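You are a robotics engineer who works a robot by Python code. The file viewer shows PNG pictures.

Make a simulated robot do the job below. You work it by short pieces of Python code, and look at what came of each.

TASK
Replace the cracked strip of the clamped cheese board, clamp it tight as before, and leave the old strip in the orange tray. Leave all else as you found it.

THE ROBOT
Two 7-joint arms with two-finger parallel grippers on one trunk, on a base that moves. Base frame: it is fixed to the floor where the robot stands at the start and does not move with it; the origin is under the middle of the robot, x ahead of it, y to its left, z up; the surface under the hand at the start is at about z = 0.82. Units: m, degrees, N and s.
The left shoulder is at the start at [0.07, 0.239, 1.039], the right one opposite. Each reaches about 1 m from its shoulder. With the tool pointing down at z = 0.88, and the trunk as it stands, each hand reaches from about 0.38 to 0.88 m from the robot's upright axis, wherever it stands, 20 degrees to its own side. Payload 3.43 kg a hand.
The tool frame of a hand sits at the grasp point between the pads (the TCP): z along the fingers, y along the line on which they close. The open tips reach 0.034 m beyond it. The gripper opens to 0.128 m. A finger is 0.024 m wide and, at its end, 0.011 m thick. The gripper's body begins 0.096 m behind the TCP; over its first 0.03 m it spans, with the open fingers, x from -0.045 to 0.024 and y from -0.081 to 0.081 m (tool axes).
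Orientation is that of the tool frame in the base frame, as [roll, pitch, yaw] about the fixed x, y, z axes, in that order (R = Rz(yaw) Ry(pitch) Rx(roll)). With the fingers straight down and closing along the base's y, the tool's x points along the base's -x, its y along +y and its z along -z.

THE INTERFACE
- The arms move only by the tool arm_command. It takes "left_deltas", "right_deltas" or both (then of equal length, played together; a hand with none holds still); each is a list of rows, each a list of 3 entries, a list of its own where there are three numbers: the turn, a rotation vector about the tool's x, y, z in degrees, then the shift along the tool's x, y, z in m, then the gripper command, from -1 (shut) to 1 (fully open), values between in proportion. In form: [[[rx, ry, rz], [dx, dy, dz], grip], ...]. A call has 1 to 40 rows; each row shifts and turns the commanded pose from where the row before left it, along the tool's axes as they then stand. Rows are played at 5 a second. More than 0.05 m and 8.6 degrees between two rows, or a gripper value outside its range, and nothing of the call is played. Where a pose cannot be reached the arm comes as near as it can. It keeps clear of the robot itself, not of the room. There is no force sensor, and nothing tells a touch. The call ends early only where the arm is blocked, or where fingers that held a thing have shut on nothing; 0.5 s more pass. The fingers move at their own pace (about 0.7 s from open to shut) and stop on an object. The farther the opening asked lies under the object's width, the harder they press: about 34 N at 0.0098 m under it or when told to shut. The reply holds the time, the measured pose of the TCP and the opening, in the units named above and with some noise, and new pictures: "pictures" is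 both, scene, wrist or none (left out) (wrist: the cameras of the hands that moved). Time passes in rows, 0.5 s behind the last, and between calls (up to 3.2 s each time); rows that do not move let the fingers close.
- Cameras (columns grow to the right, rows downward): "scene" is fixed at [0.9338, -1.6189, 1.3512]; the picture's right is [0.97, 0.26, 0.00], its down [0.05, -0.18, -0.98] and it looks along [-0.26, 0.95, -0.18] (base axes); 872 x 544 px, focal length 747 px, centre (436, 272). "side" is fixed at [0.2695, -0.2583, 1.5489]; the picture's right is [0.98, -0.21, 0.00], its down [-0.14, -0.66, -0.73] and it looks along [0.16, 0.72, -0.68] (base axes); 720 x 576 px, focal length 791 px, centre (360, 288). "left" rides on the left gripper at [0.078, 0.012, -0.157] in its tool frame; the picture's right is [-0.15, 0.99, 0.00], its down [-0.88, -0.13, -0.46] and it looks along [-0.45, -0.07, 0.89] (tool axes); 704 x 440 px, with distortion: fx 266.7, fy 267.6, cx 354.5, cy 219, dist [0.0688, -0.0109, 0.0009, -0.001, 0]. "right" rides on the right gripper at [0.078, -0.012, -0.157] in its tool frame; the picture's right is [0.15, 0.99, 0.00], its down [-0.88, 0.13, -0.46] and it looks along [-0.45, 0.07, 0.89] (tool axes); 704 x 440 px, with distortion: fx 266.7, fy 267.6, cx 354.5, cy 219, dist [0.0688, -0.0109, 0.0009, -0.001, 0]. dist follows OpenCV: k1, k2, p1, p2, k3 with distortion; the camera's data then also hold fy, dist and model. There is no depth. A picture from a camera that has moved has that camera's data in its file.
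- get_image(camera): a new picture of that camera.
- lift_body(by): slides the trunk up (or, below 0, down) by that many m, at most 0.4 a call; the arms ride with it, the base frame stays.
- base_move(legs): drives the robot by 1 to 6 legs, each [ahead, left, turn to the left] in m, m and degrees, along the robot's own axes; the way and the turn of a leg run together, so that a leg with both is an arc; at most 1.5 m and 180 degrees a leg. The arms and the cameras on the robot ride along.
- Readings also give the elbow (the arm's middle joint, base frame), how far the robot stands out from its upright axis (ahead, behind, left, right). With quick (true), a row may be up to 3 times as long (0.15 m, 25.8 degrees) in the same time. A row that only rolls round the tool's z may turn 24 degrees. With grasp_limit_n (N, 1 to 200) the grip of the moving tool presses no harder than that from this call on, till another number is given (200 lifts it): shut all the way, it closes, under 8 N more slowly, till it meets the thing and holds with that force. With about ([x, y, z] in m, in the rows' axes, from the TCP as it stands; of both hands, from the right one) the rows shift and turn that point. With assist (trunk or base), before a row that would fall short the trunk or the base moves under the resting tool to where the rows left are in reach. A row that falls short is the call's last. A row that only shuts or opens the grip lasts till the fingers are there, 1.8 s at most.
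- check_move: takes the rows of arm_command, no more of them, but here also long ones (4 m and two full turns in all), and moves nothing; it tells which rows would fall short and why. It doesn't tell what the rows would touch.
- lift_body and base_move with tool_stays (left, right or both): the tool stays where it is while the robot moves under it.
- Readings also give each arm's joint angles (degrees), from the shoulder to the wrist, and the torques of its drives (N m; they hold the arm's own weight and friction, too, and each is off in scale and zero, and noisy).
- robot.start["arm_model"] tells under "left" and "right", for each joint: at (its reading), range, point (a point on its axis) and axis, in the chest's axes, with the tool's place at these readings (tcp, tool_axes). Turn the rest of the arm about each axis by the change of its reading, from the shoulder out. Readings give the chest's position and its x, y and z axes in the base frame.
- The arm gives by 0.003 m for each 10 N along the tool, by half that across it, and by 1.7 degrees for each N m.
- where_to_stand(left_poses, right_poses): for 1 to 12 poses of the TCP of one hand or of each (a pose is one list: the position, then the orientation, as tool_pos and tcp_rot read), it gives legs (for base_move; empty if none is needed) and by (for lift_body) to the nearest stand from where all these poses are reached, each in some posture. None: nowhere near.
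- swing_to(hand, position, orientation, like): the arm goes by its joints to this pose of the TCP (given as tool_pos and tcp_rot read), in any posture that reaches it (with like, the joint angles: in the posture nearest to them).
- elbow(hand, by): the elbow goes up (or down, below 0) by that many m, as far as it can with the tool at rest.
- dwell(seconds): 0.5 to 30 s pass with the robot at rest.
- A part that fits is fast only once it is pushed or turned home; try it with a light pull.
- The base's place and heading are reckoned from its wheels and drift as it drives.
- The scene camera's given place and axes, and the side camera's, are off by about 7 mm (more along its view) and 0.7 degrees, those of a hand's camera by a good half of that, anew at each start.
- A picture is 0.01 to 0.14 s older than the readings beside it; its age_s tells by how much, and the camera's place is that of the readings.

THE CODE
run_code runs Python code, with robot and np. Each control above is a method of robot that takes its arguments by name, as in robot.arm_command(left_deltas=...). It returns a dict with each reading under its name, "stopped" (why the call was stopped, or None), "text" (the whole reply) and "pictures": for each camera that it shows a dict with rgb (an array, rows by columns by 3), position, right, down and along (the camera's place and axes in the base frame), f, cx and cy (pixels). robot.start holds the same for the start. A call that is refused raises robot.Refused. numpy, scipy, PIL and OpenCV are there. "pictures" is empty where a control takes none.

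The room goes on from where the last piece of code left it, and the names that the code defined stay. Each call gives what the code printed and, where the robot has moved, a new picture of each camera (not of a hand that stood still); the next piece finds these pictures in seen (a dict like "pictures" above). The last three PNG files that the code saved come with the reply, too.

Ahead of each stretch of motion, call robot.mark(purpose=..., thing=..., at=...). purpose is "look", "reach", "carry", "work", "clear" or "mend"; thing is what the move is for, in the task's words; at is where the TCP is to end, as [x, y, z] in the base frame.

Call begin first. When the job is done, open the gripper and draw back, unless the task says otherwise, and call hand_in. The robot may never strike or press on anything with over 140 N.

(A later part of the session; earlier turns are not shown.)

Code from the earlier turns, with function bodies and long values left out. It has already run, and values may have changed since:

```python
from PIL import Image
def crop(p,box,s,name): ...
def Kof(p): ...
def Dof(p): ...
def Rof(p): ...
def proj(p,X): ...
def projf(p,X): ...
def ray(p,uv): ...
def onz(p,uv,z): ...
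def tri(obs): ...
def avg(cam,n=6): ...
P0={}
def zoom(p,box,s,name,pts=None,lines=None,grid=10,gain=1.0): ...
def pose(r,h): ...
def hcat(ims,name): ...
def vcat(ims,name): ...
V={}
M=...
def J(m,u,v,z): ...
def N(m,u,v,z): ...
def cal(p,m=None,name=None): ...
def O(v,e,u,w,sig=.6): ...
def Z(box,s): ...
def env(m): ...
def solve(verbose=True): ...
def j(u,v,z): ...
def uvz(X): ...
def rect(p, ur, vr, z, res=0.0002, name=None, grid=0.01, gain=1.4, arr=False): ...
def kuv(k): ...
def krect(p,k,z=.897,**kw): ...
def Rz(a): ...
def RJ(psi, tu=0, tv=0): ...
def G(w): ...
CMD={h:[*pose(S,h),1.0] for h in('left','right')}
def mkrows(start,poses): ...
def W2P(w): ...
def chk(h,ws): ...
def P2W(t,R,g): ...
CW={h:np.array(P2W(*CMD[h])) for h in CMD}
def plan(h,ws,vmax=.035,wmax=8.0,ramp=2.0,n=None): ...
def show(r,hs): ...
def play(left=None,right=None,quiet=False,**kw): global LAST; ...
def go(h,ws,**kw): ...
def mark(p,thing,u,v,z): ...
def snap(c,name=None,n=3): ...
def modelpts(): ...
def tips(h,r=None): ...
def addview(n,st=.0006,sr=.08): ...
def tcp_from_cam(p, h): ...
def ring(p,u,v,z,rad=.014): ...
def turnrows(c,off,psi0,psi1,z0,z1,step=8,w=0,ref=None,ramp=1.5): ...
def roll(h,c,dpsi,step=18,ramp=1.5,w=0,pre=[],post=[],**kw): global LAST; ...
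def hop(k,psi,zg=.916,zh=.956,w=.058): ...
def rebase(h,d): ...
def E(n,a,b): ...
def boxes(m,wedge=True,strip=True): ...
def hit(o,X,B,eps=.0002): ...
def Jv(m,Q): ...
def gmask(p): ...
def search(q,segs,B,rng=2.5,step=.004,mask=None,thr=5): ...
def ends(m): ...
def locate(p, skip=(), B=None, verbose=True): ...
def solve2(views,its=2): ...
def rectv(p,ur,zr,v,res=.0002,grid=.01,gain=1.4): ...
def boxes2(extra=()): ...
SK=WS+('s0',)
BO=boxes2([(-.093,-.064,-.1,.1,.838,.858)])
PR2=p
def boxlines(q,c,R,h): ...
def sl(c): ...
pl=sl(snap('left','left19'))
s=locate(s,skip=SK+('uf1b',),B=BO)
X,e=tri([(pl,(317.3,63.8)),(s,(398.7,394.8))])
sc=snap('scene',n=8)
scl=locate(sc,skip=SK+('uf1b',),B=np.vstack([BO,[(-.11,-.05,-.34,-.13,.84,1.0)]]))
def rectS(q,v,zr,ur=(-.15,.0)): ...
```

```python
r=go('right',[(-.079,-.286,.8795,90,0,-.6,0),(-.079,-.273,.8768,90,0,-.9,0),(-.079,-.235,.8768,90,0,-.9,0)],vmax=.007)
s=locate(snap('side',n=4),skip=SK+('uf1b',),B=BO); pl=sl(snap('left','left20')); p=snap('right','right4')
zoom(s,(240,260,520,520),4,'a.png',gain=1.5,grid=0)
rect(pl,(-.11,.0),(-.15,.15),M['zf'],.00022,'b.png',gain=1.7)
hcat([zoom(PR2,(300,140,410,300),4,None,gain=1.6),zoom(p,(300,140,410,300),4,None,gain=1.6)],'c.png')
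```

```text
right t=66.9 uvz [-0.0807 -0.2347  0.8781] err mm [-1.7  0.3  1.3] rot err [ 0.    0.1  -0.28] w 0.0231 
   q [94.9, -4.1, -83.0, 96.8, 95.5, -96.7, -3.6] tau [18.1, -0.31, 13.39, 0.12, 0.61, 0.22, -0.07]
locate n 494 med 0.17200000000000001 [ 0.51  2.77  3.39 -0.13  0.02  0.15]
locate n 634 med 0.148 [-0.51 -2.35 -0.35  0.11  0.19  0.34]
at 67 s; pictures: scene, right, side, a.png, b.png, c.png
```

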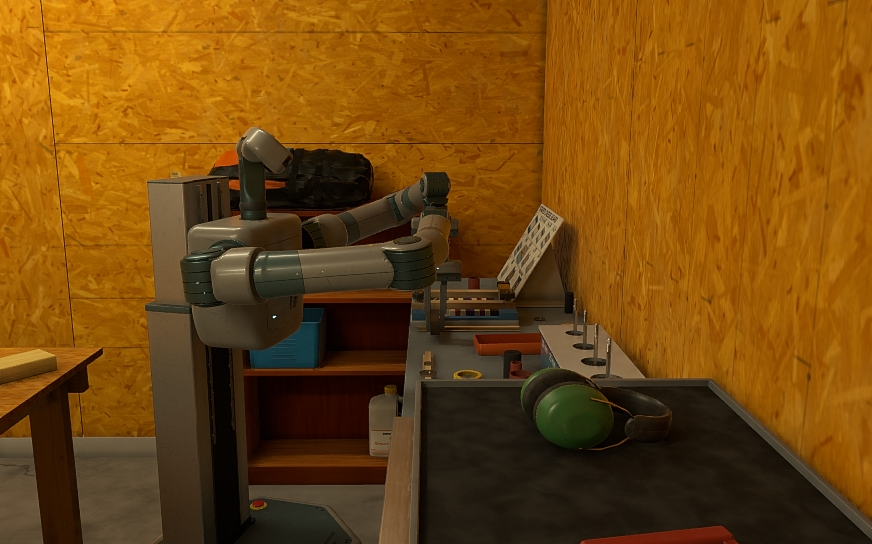

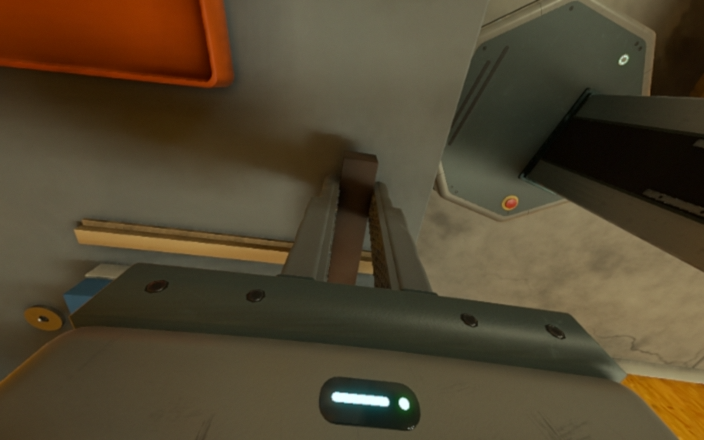

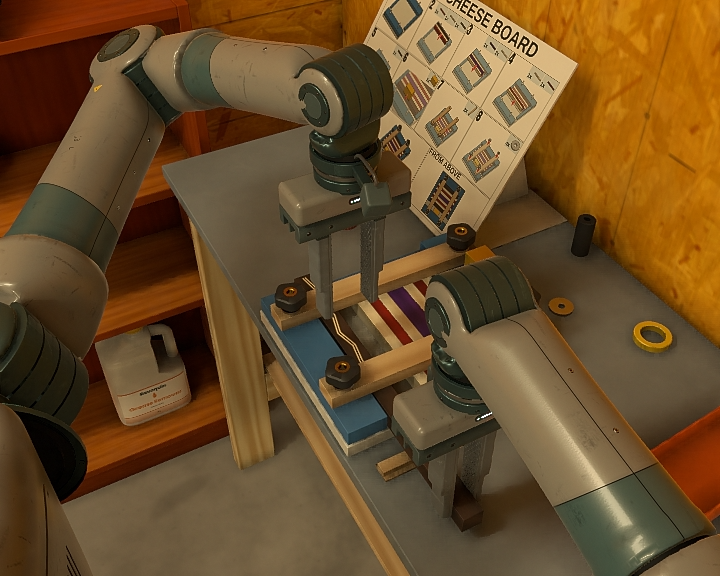

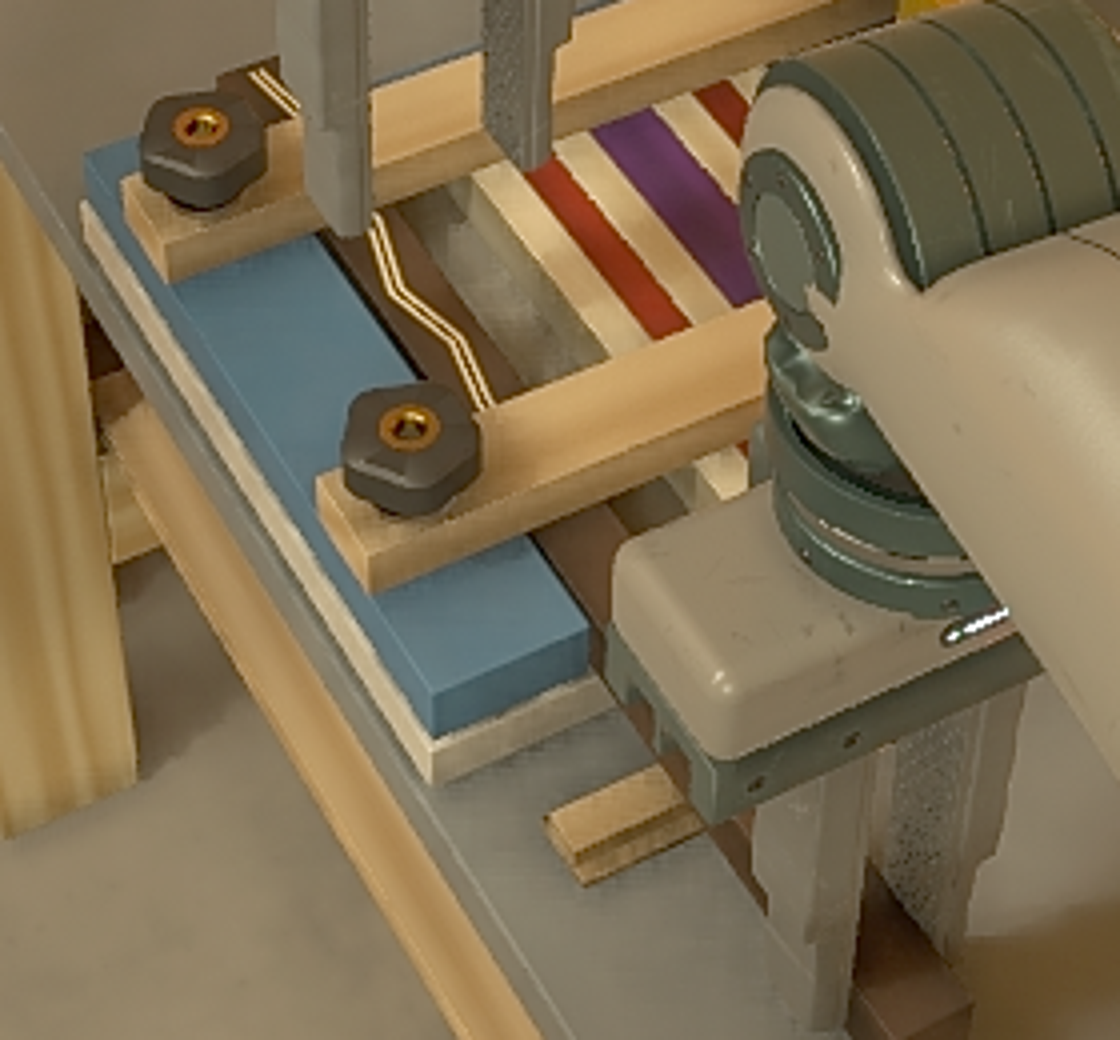

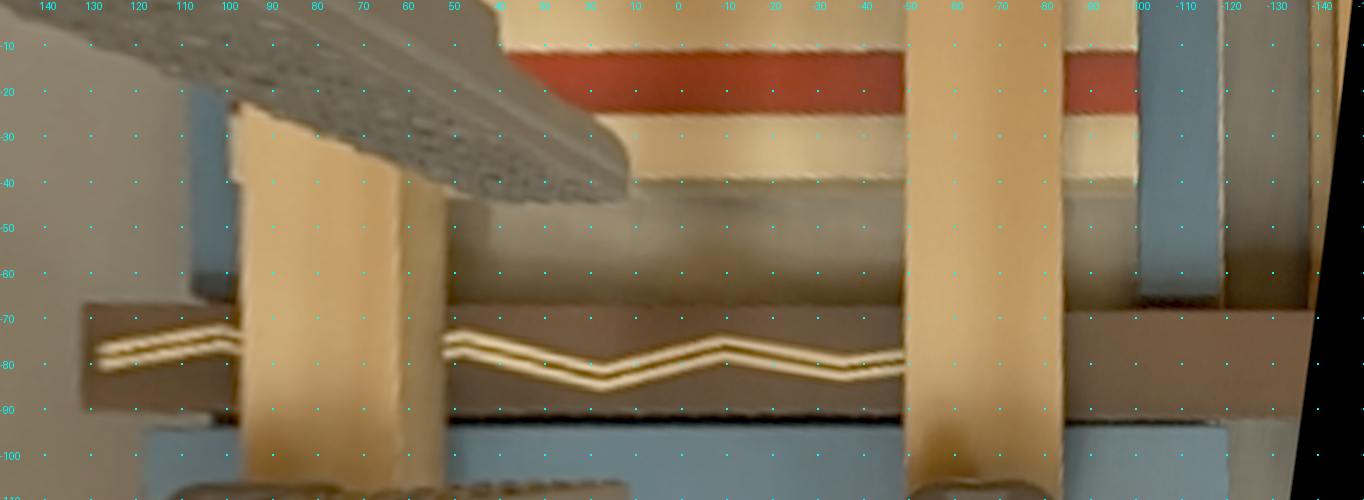

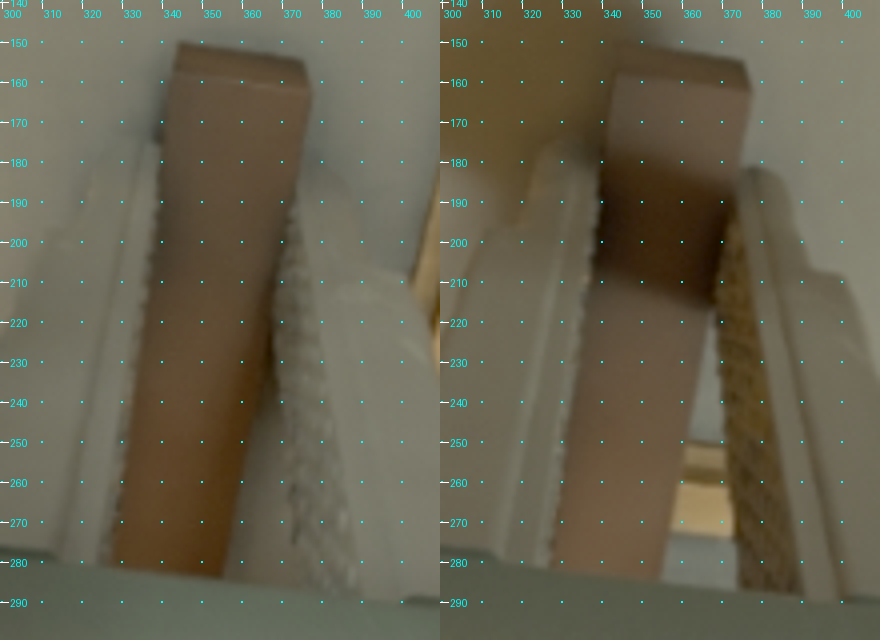

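```python
aL=plan('left',[(-.079,.115,.951,90,.046),(-.0785,.146,.915,90,.046)],vmax=.02)
aR=plan('right',[(-.0785,-.19,.8762,90,0,-.55,0),(-.0785,-.139,.8759,90,0,-.45,0)],vmax=.011)
print(len(aL),len(aR))
mark('carry','new strip',-.0785,-.139,.877)
r=play(left=aL,right=aR)
BO=boxes2([(-.092,-.066,-.2,.23,.838,.858)])
pl=sl(snap('left','left21')); p=sl(snap('right','right5')); s=snap('side')
print(np.array(P2W(*tcp_from_cam(pl,'left'),0)),np.array(P2W(*tcp_from_cam(p,'right'),0)))
rect(pl,(-.13,.0),(-.02,.26),M['zf'],.00022,'a.png',gain=1.7)
rect(p,(-.13,.0),(-.22,.0),M['zf'],.00022,'b.png',gain=1.7)
```

```text
11 11
left t=69.5 uvz [-0.0799  0.1448  0.9137] err mm [-1.4 -1.2 -1.3] rot err [ 0.   -0.2   0.22] w 0.0453 
   q [105.7, 93.3, -84.4, 124.8, 101.5, -107.7, 138.8] tau [5.18, -4.1, 9.67, -0.63, -0.1, -0.04, 0.06]
right t=69.5 uvz [-0.08   -0.1388  0.8769] err mm [-1.5  0.2  1. ] rot err [-0.05  0.1  -0.28] w 0.0231 
   q [95.1, -16.6, -83.1, 84.2, 94.2, -96.3, -3.6] tau [15.9, -1.24, 12.42, 0.88, 0.47, 0.54, -0.01]
locate n 314 med 0.16000000000000003 [ 0.99 -2.5  -1.49  0.2  -0.09  0.28]
locate n 174 med 0.17200000000000001 [-1.78  0.36  0.53 -0.17  0.06 -0.1 ]
[-0.0794  0.1434  0.9151 90.4866  0.064   0.      0.    ] [-0.0792 -0.1386  0.8761 89.6518  0.064   0.      0.    ]
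at 70 s; pictures: scene, right, left, side, a.png, b.png
```

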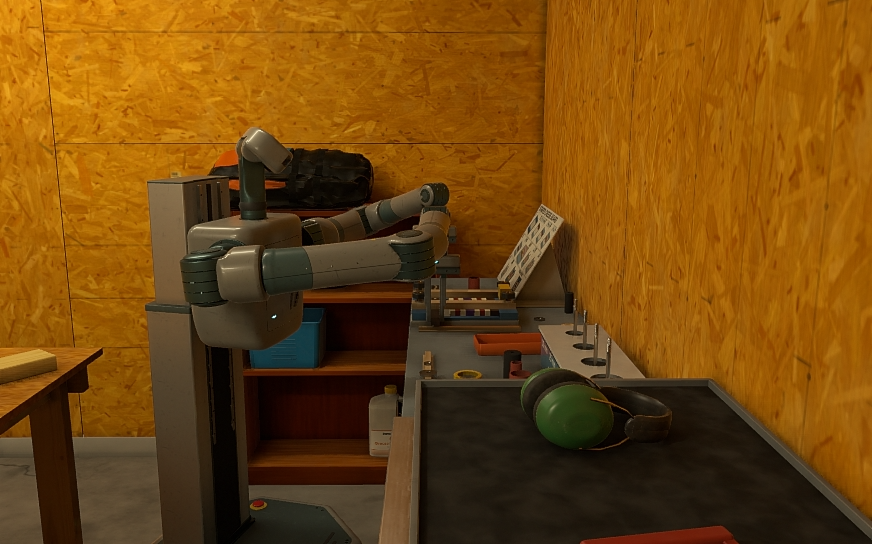

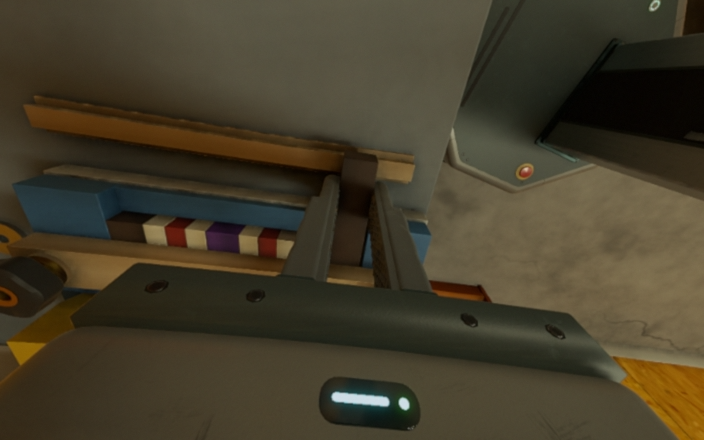

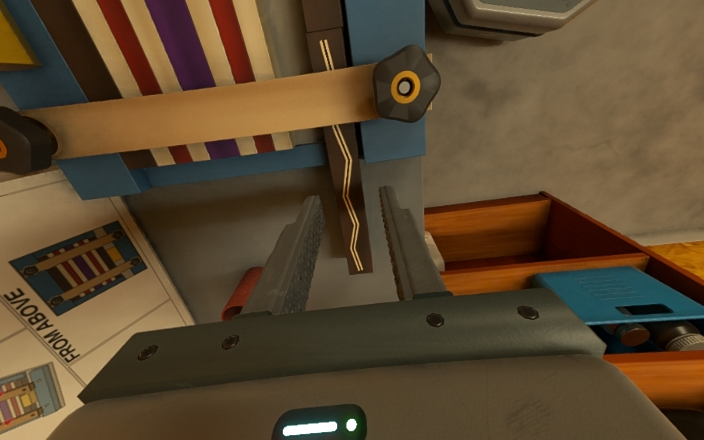

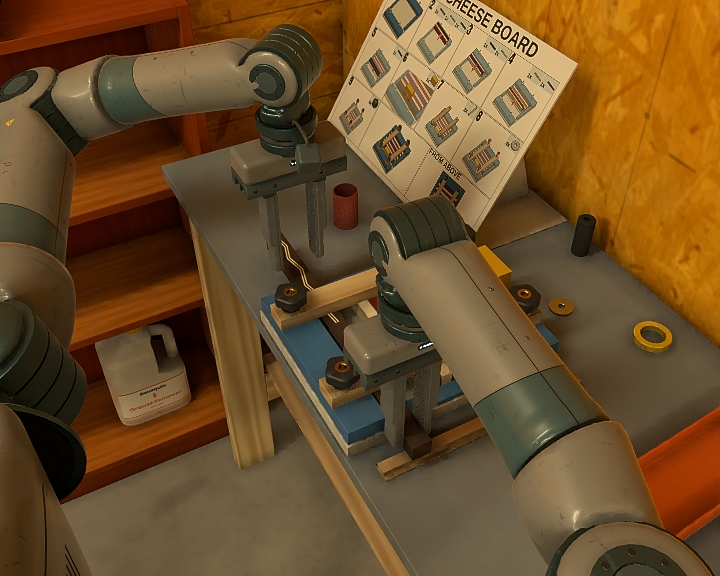

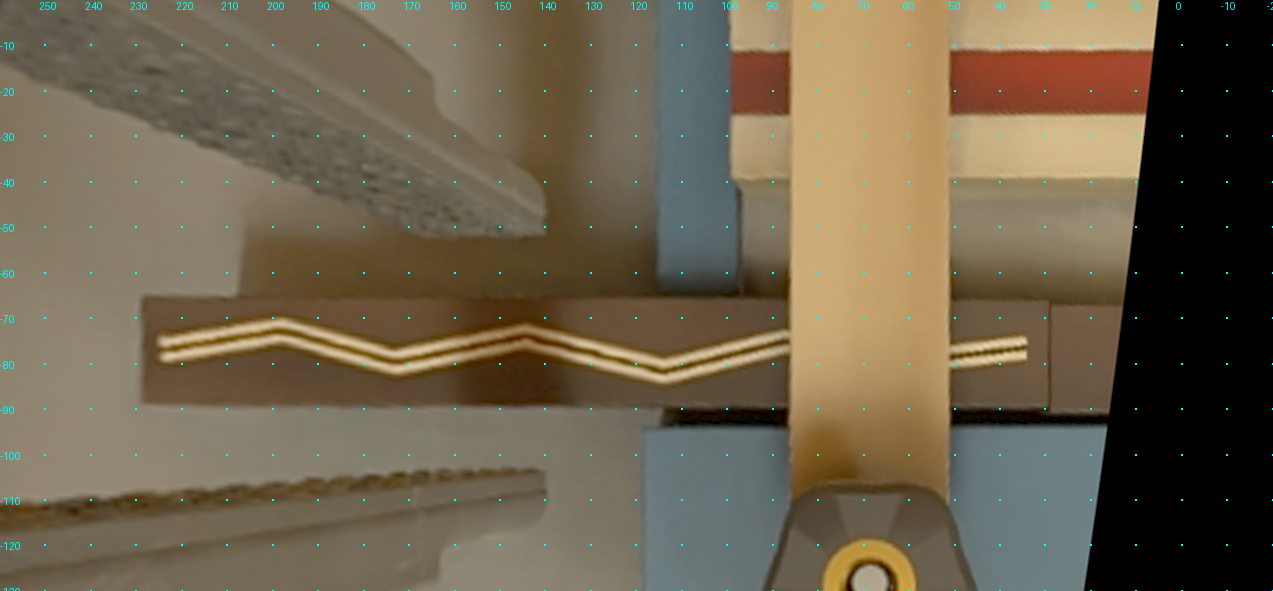

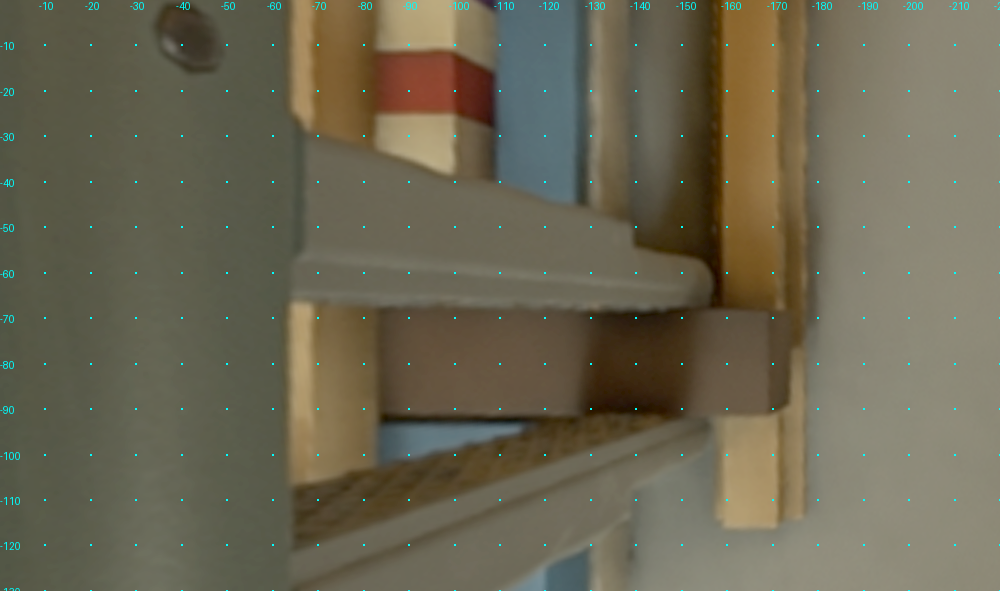

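```python
mark('reach','cracked strip',-.0765,.1465,.8765)
aL=plan('left',[(-.0765,.1465,.8765,89.5,.044)],vmax=.012); b=aL[-1].copy(); b[4]=0
o=CW['right'].copy(); o[4]=.036; CW['right'][4]=.036
aR=plan('right',[(-.078,-.189,.8825,90,.034,0,0)],vmax=.02); c=aR[-1].copy(); c[4]=0
aR=np.vstack([o,aR]); n=max(len(aL),len(aR)); pad=lambda a:np.vstack([a]+[a[-1:]]*(n-len(a)))
r=play(left=np.vstack([pad(aL),b]),right=np.vstack([pad(aR),c]))
assert .02<r['left_gripper_width']<.026 and r['right_gripper_width']<.003
PLG=sl(snap('left','left22')); print(np.array(P2W(*tcp_from_cam(PLG,'left'),0)))
mark('work','new strip',-.078,-.112,.8825)
r=play(left=plan('left',[(-.077,.189,.878,89.5,0)],n=8),right=plan('right',[(-.078,-.153,.8825,90,0)],n=8))
pl=sl(snap('left','left23')); p=sl(snap('right','right6')); s=snap('side')
print(np.array(P2W(*tcp_from_cam(pl,'left'),0)),np.array(P2W(*tcp_from_cam(p,'right'),0)))
rect(pl,(-.13,.0),(.03,.30),M['zf'],.00022,'a.png',gain=1.7)
rect(p,(-.13,.0),(-.22,.0),M['zf'],.00022,'b.png',gain=1.7)
zoom(s,(240,220,480,480),4,'c.png',gain=1.5,grid=0)
```

```text
left t=71.6 uvz [-0.0777  0.1453  0.8753] err mm [-1.2 -1.2 -1.2] rot err [-0.2   0.    0.12] w 0.0228 
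   q [102.0, 94.8, -87.5, 125.9, 97.6, -102.0, 136.8] tau [5.18, -2.89, 10.74, -0.64, -0.25, -0.15, 0.01]
right t=71.6 uvz [-0.0803 -0.1895  0.8834] err mm [-2.3 -0.5  0.9] rot err [-0.1   0.1  -0.38] w 0.0001 
   q [95.5, -9.7, -82.8, 91.4, 95.5, -96.1, -3.3] tau [18.77, 0.77, 14.2, 0.71, 0.5, -0.04, -0.12]
locate n 283 med 0.17600000000000002 [-1.01 -0.82 -1.01  0.21 -0.1   0.26]
[-0.0773  0.1449  0.8774 89.9493  0.064   0.      0.    ]
left t=73.6 uvz [-0.0771  0.1894  0.8763] err mm [-0.1  0.4 -1.7] rot err [ 0.1  -0.    0.22] w 0.0228 
   q [106.8, 98.4, -91.5, 121.9, 95.7, -104.1, 129.2] tau [4.4, -4.53, 10.81, -0.65, 0.04, -0.01, 0.0]
right t=73.6 uvz [-0.0791 -0.154   0.8841] err mm [-1.1 -1.   1.6] rot err [-0.2   0.1  -0.38] w 0.0001 
   q [95.7, -14.5, -83.0, 86.4, 95.1, -95.9, -3.6] tau [16.94, 0.36, 13.16, -0.08, 0.36, 0.15, 0.05]
locate n 150 med 0.22400000000000003 [-1.13 -8.73 -3.99  3.01 -0.29 -0.22]
locate n 210 med 0.20800000000000002 [-1.06  0.22 -0.98 -0.2  -0.22 -0.15]
[-0.076   0.1873  0.8824 89.6393  0.064   0.      0.    ] [-0.0787 -0.1532  0.8839 89.697   0.064   0.      0.    ]
at 74 s; pictures: scene, right, left, side, a.png, b.png, c.png
```

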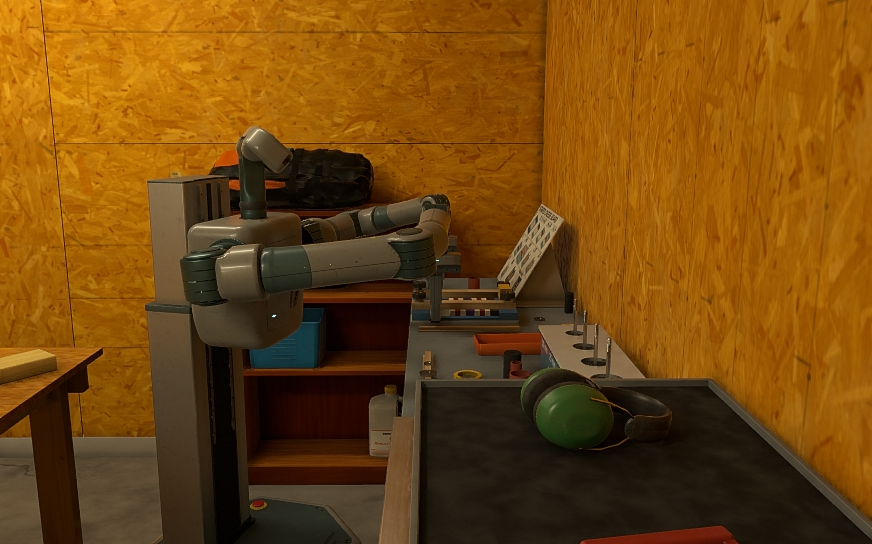

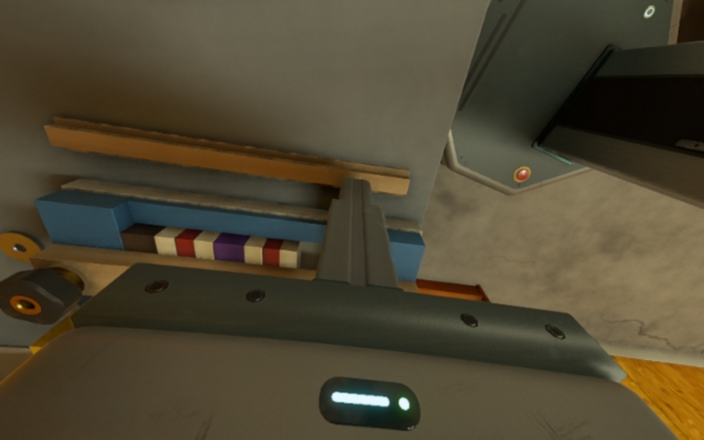

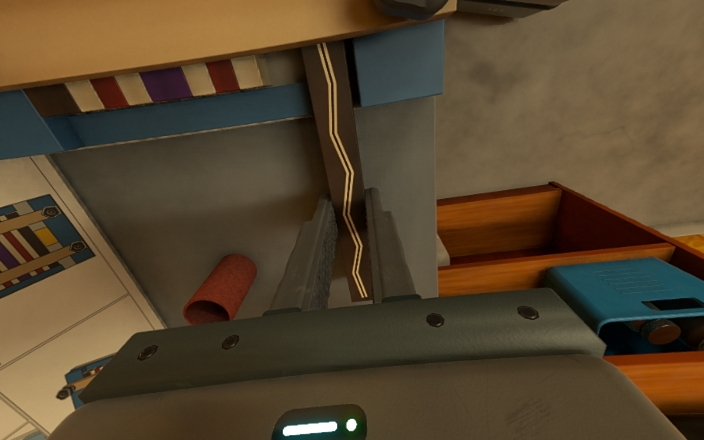

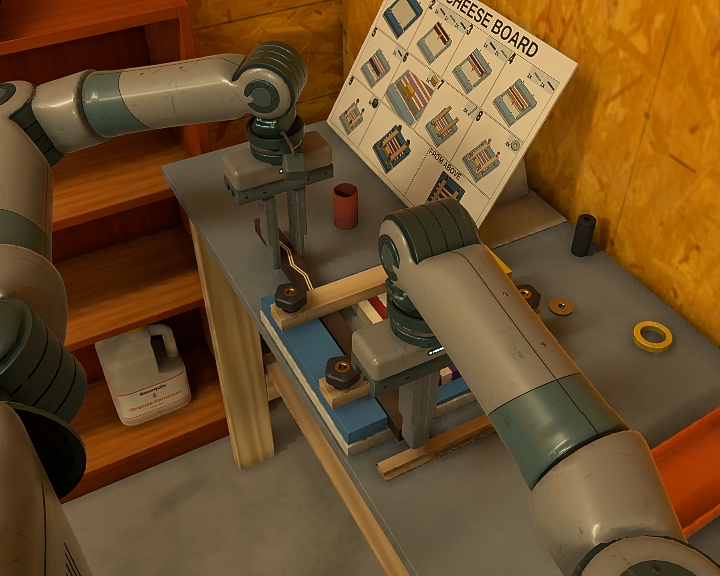

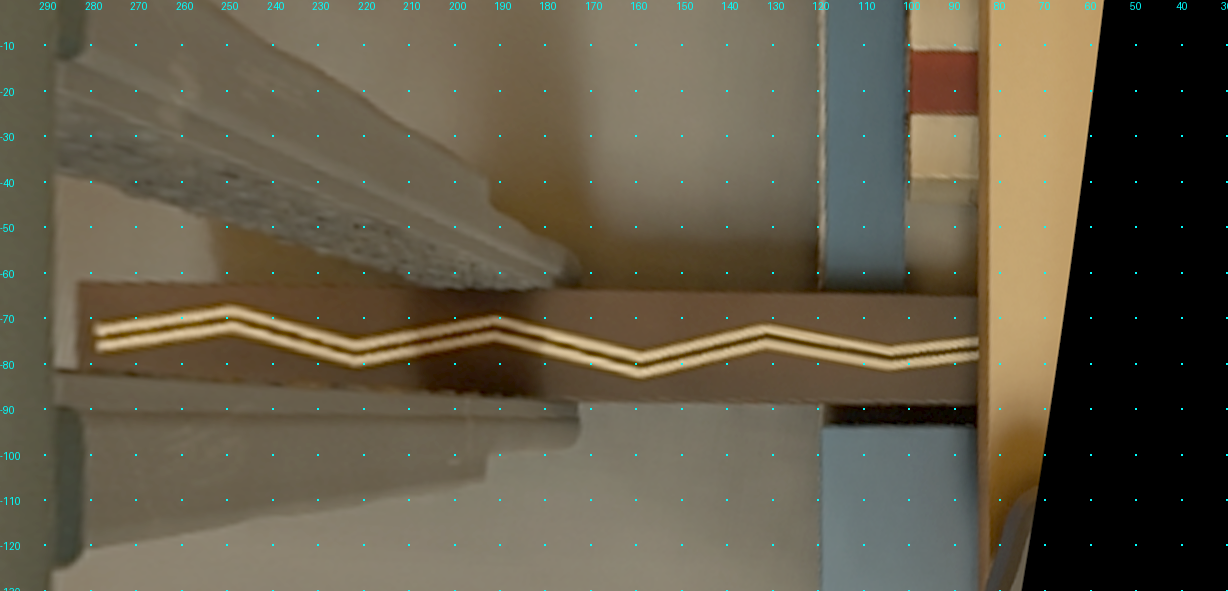

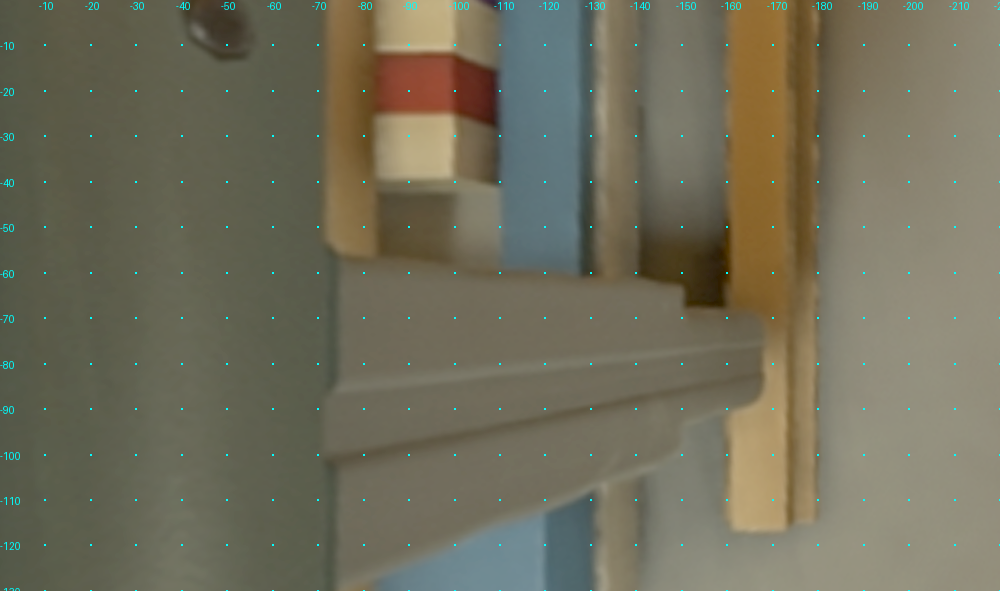

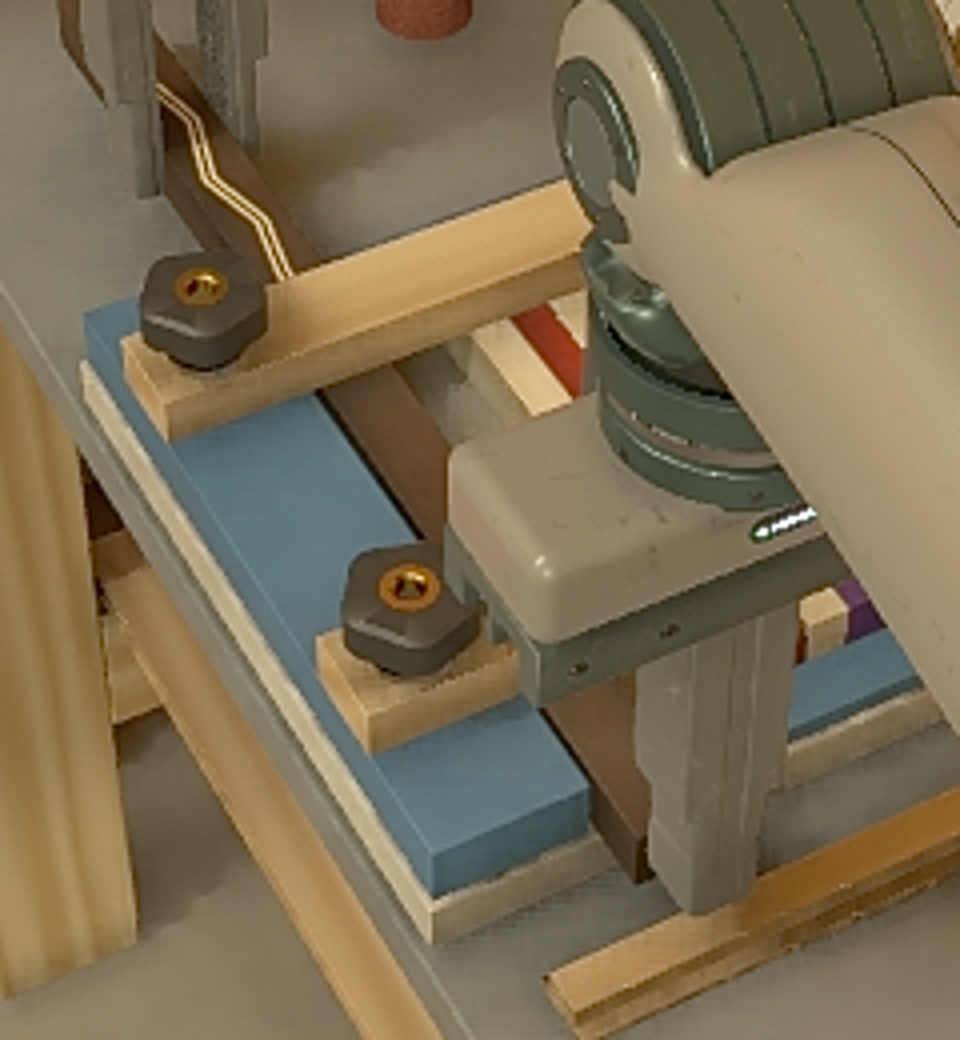

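```python
aL=np.vstack([plan('left',[(-.077,.226,.8785,89.5,0),(-.077,.229,.89,89.5,0),(-.077,.227,.96,89.5,0)],vmax=.012)])
aR=plan('right',[(-.078,-.1120,.8825,90,0)],n=8)
print(aL[:,:3],aR[:,1])
r=play(left=aL,right=aR)
pl=snap('left','left24'); BO2=boxes2([(-.092,-.066,-.1,.1,.838,.858),(-.09,-.064,.108,.312,.918,.942)])
pl=locate(pl,skip=SK+('uf1b',),B=BO2); p=sl(snap('right','right7')); s=snap('side')
print(np.array(P2W(*tcp_from_cam(pl,'left'),0)),np.array(P2W(*tcp_from_cam(p,'right'),0)))
rect(pl,(-.13,.0),(.06,.18),M['zf'],.00015,'a.png',gain=1.7)
zoom(s,(240,220,480,480),4,'c.png',gain=1.5,grid=0)
```

```text
[[-0.077   0.1917  0.878 ]
 [-0.077   0.1999  0.878 ]
 [-0.077   0.2109  0.8781]
 [-0.077   0.2218  0.8783]
 [-0.077   0.2282  0.8836]
 [-0.077   0.229   0.8945]
 [-0.077   0.229   0.9054]
 [-0.077   0.2289  0.9163]
 [-0.077   0.2287  0.9273]
 [-0.077   0.2283  0.9382]
 [-0.077   0.2278  0.9491]
 [-0.077   0.2272  0.9573]
 [-0.077   0.227   0.96  ]] [-0.1513 -0.1462 -0.1393 -0.1325 -0.1257 -0.1188 -0.1137 -0.112 ]
left t=76.7 uvz [-0.0784  0.2281  0.9606] err mm [-1.4  1.1  0.6] rot err [-0.2   0.    0.42] w 0.0228 
   q [97.1, 97.2, -69.4, 113.9, 101.0, -115.4, 124.1] tau [4.65, -2.65, 10.96, -0.79, 0.09, -0.02, -0.04]
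right t=76.7 uvz [-0.0791 -0.1137  0.8831] err mm [-1.1 -1.7  0.6] rot err [-0.2   0.1  -0.38] w 0.0001 
   q [96.2, -20.0, -83.1, 79.9, 94.8, -95.7, -4.4] tau [17.89, 0.55, 13.62, 0.25, 0.48, 0.27, -0.11]
locate n 187 med 0.128 [ 0.02 -0.13  1.86 -0.38  0.15  0.03]
locate n 216 med 0.20800000000000002 [-0.53 -0.91 -0.04 -0.03  0.04 -0.14]
[-0.0772  0.2268  0.9594 89.7228  0.064   0.      0.    ] [-0.0786 -0.1124  0.8829 89.6367  0.064   0.      0.    ]
at 77 s; pictures: scene, right, left, side, a.png, c.png
```

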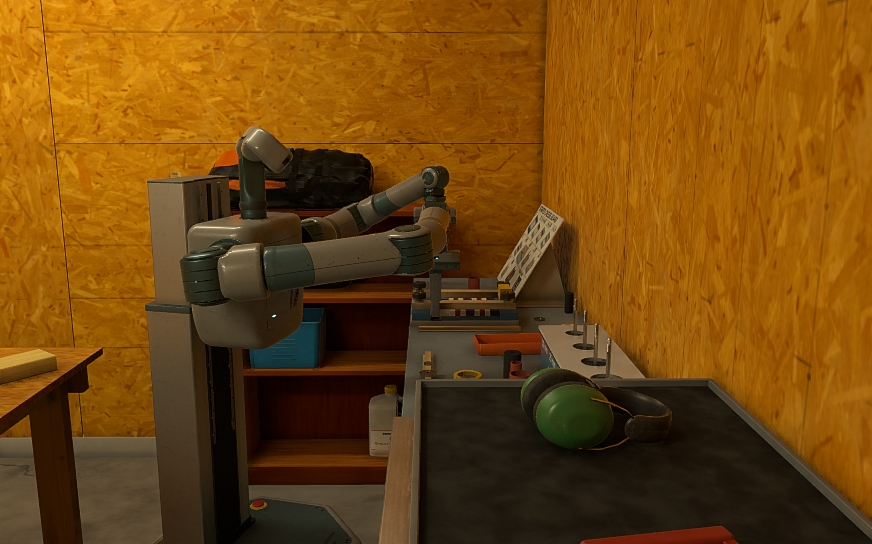

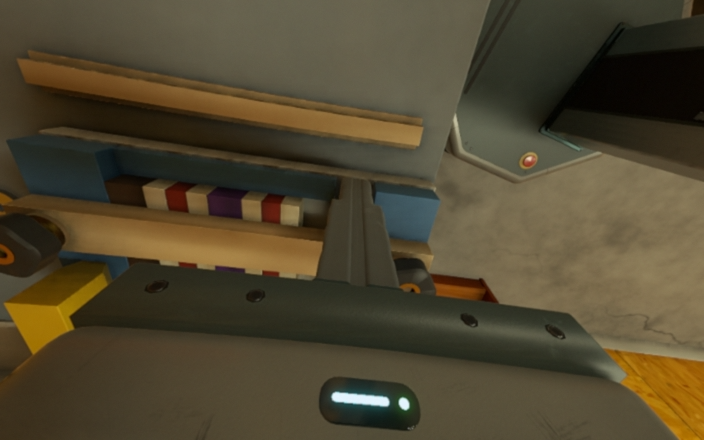

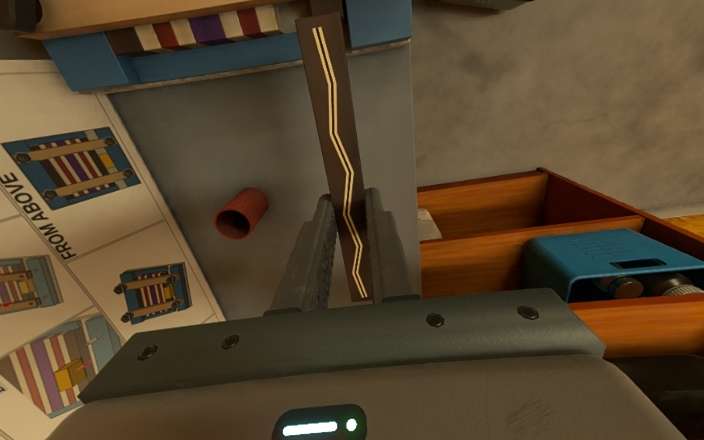

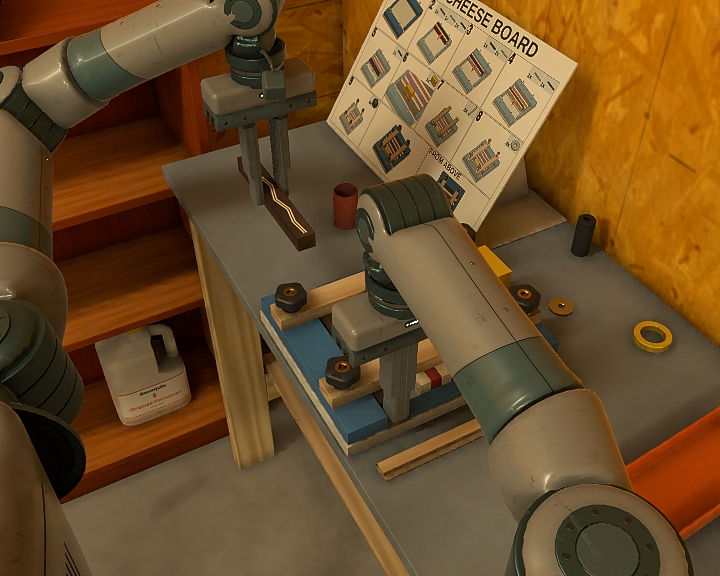

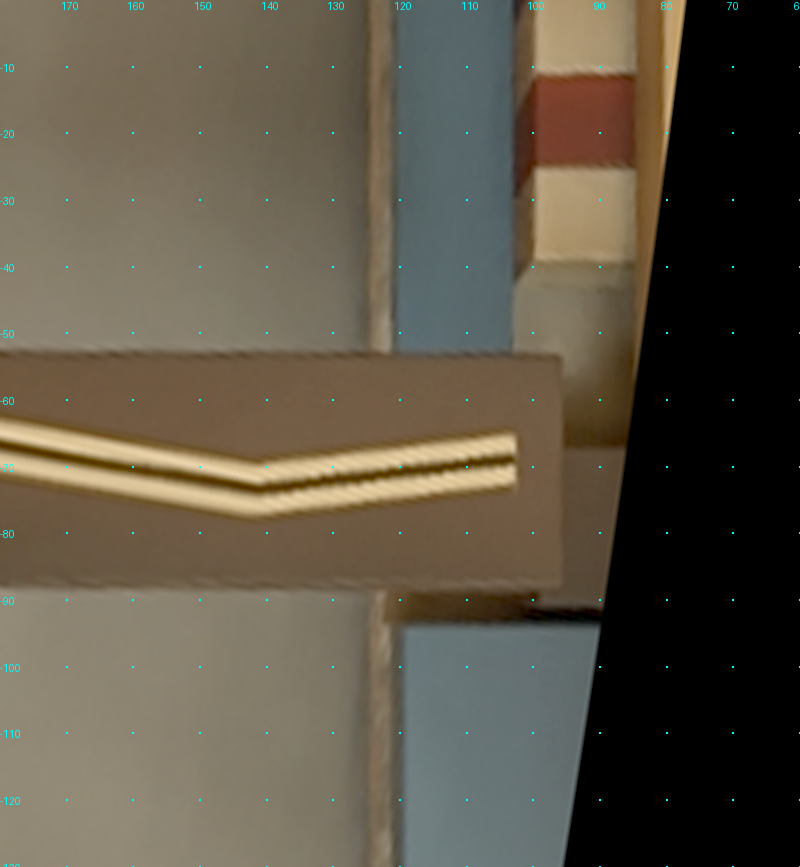

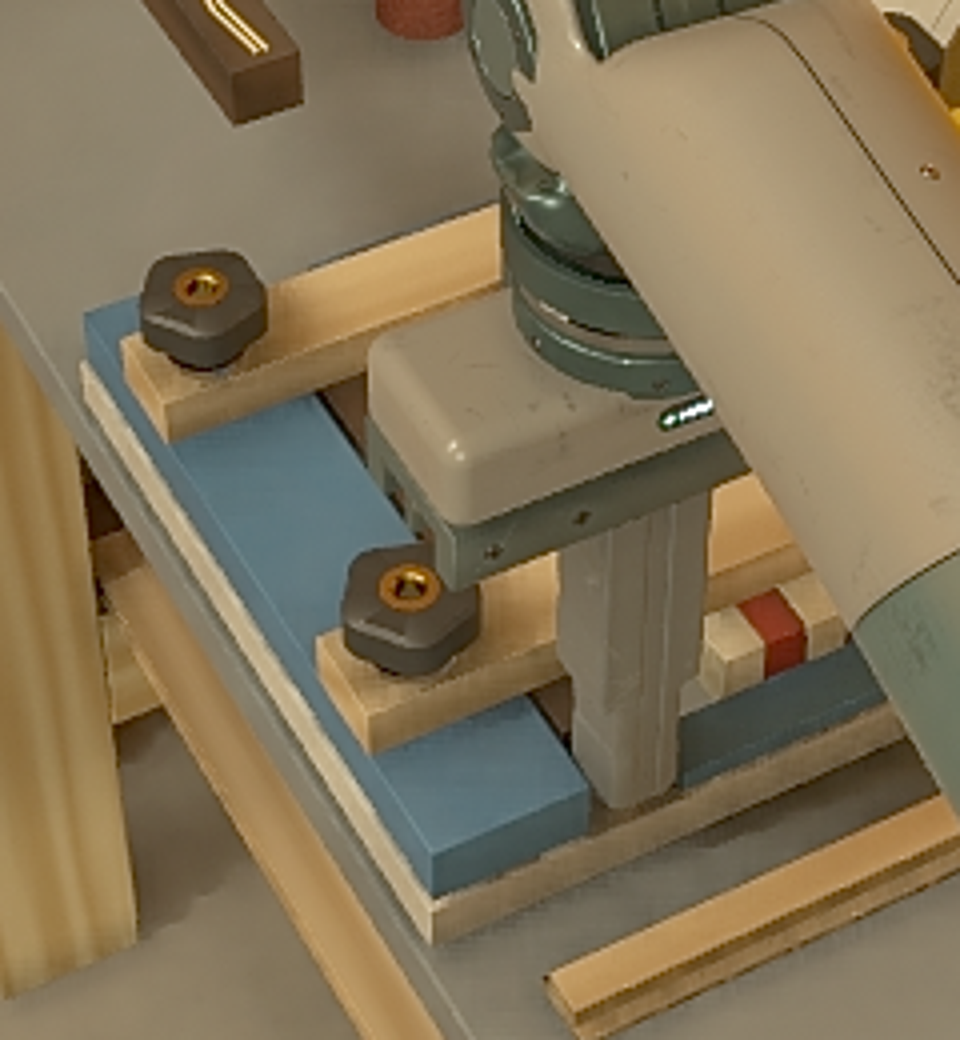

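```python
hcat([rect(cal(V[n],M,n),(-.04,.36),(-.47,-.24),.85,.001,grid=.04) for n in('left5','left6','left7','left8','left0','right0')],'a.png')
hcat([rect(cal(V[n],M,n),(-.04,.36),(-.47,-.24),.85,.001,grid=.04) for n in('right3','right4','side0','scene0')]+[rect(s,(-.04,.36),(-.47,-.24),.85,.001,grid=.04)],'b.png')
hcat([Image.fromarray(V['left6']['rgb']),Image.fromarray(V['left8']['rgb'])],'c.png')
```

```text
at 77 s; pictures: a.png, b.png, c.png
```

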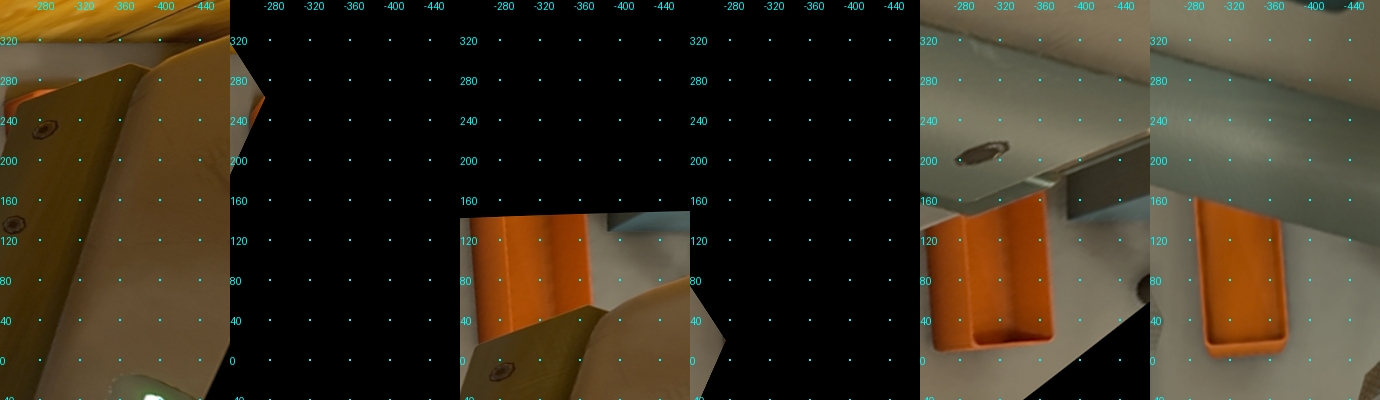

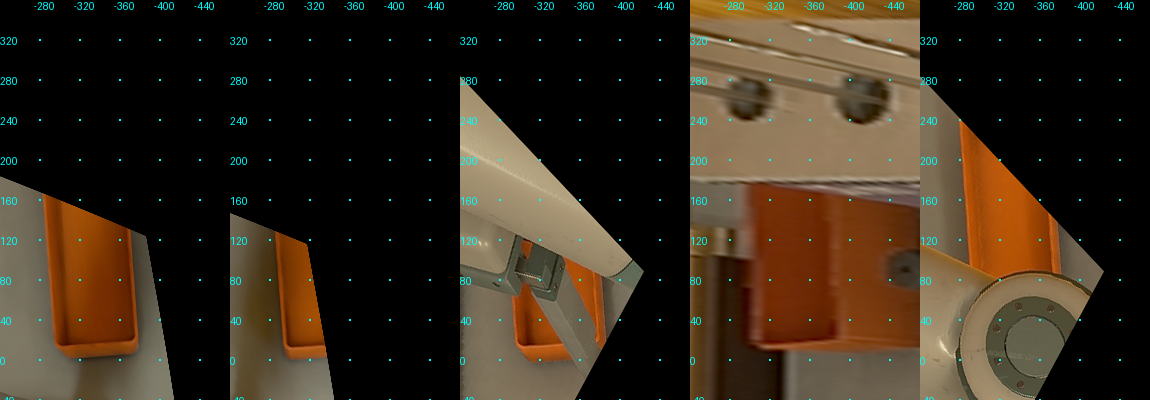

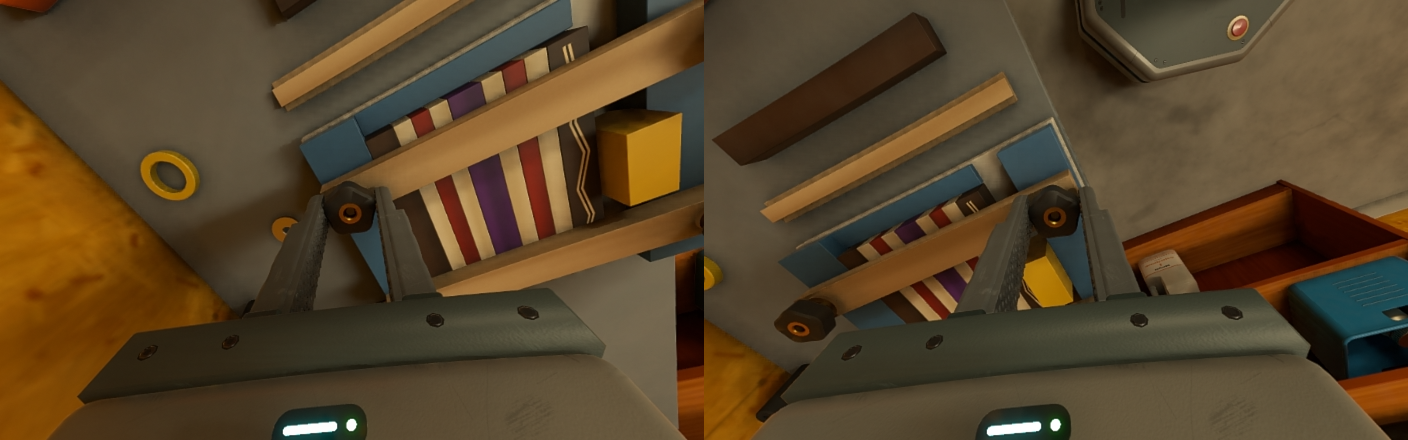

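```python
r=play(right=[(-.078,-.1113,.8825,90,0,0,0)],quiet=True)
aR=plan('right',[(-.078,-.135,.90,90,0),(-.095,-.26,.965,80,.03),(-.18,-.62,1.0,35,.09)],vmax=.036)
aL=plan('left',[(-.04,.09,.968,70,0),(.10,-.22,.965,18,0),(.159,-.325,.925,4.3,0)],vmax=.03,ramp=3)
print(len(aL),len(aR))
n=max(len(aL),len(aR)); pad=lambda a:np.vstack([a]+[a[-1:]]*(n-len(a)))
print(np.linalg.norm(pad(aL)[:,:2]-pad(aR)[:,:2],axis=1))
t=robot.check_move(left_deltas=mkrows(CMD['left'],[W2P(w) for w in pad(aL)]),right_deltas=mkrows(CMD['right'],[W2P(w) for w in pad(aR)]))['text']; print(t)
if 'every row' in t:
    mark('carry','old strip to the orange tray',.159,-.325,.862)
    r=play(left=aL,right=aR)
    pl=snap('left','left25'); s=snap('side',n=5); sc=snap('scene')
    hcat([rect(pl,(-.02,.32),(-.42,-.22),z,.0005,grid=.02) for z in(.85,.905,.822)],'a.png')
    zoom(s,(250,270,480,460),5,'b.png',gain=1.5,grid=0)
```

```text
24 18
[0.3403 0.347  0.3521 0.3534 0.3566 0.3624 0.3701 0.3789 0.3887 0.3996
 0.4116 0.4247 0.4388 0.4539 0.4698 0.4866 0.4959 0.4897 0.477  0.4666
 0.4584 0.4529 0.4502 0.4494]
every row is in reach
left t=83.4 uvz [ 0.1598 -0.3265  0.9245] err mm [ 0.8 -1.5 -0.5] rot err [-0.21  0.18  0.12] w 0.0228 
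   q [99.6, 21.7, -87.5, 70.6, 96.6, -98.2, 69.4] tau [20.47, 0.06, 11.21, -0.44, -0.02, -0.1, 0.02]
right t=83.4 uvz [-0.1818 -0.6191  1.0002] err mm [-1.8  0.9  0.2] rot err [ 0.14 -0.02  0.12] w 0.089 
   q [110.6, 49.9, -81.7, 121.4, 114.2, -102.8, 25.0] tau [14.01, -5.2, 10.87, -2.67, 0.37, -0.02, -0.05]
at 83 s; pictures: scene, right, left, side, a.png, b.png
```

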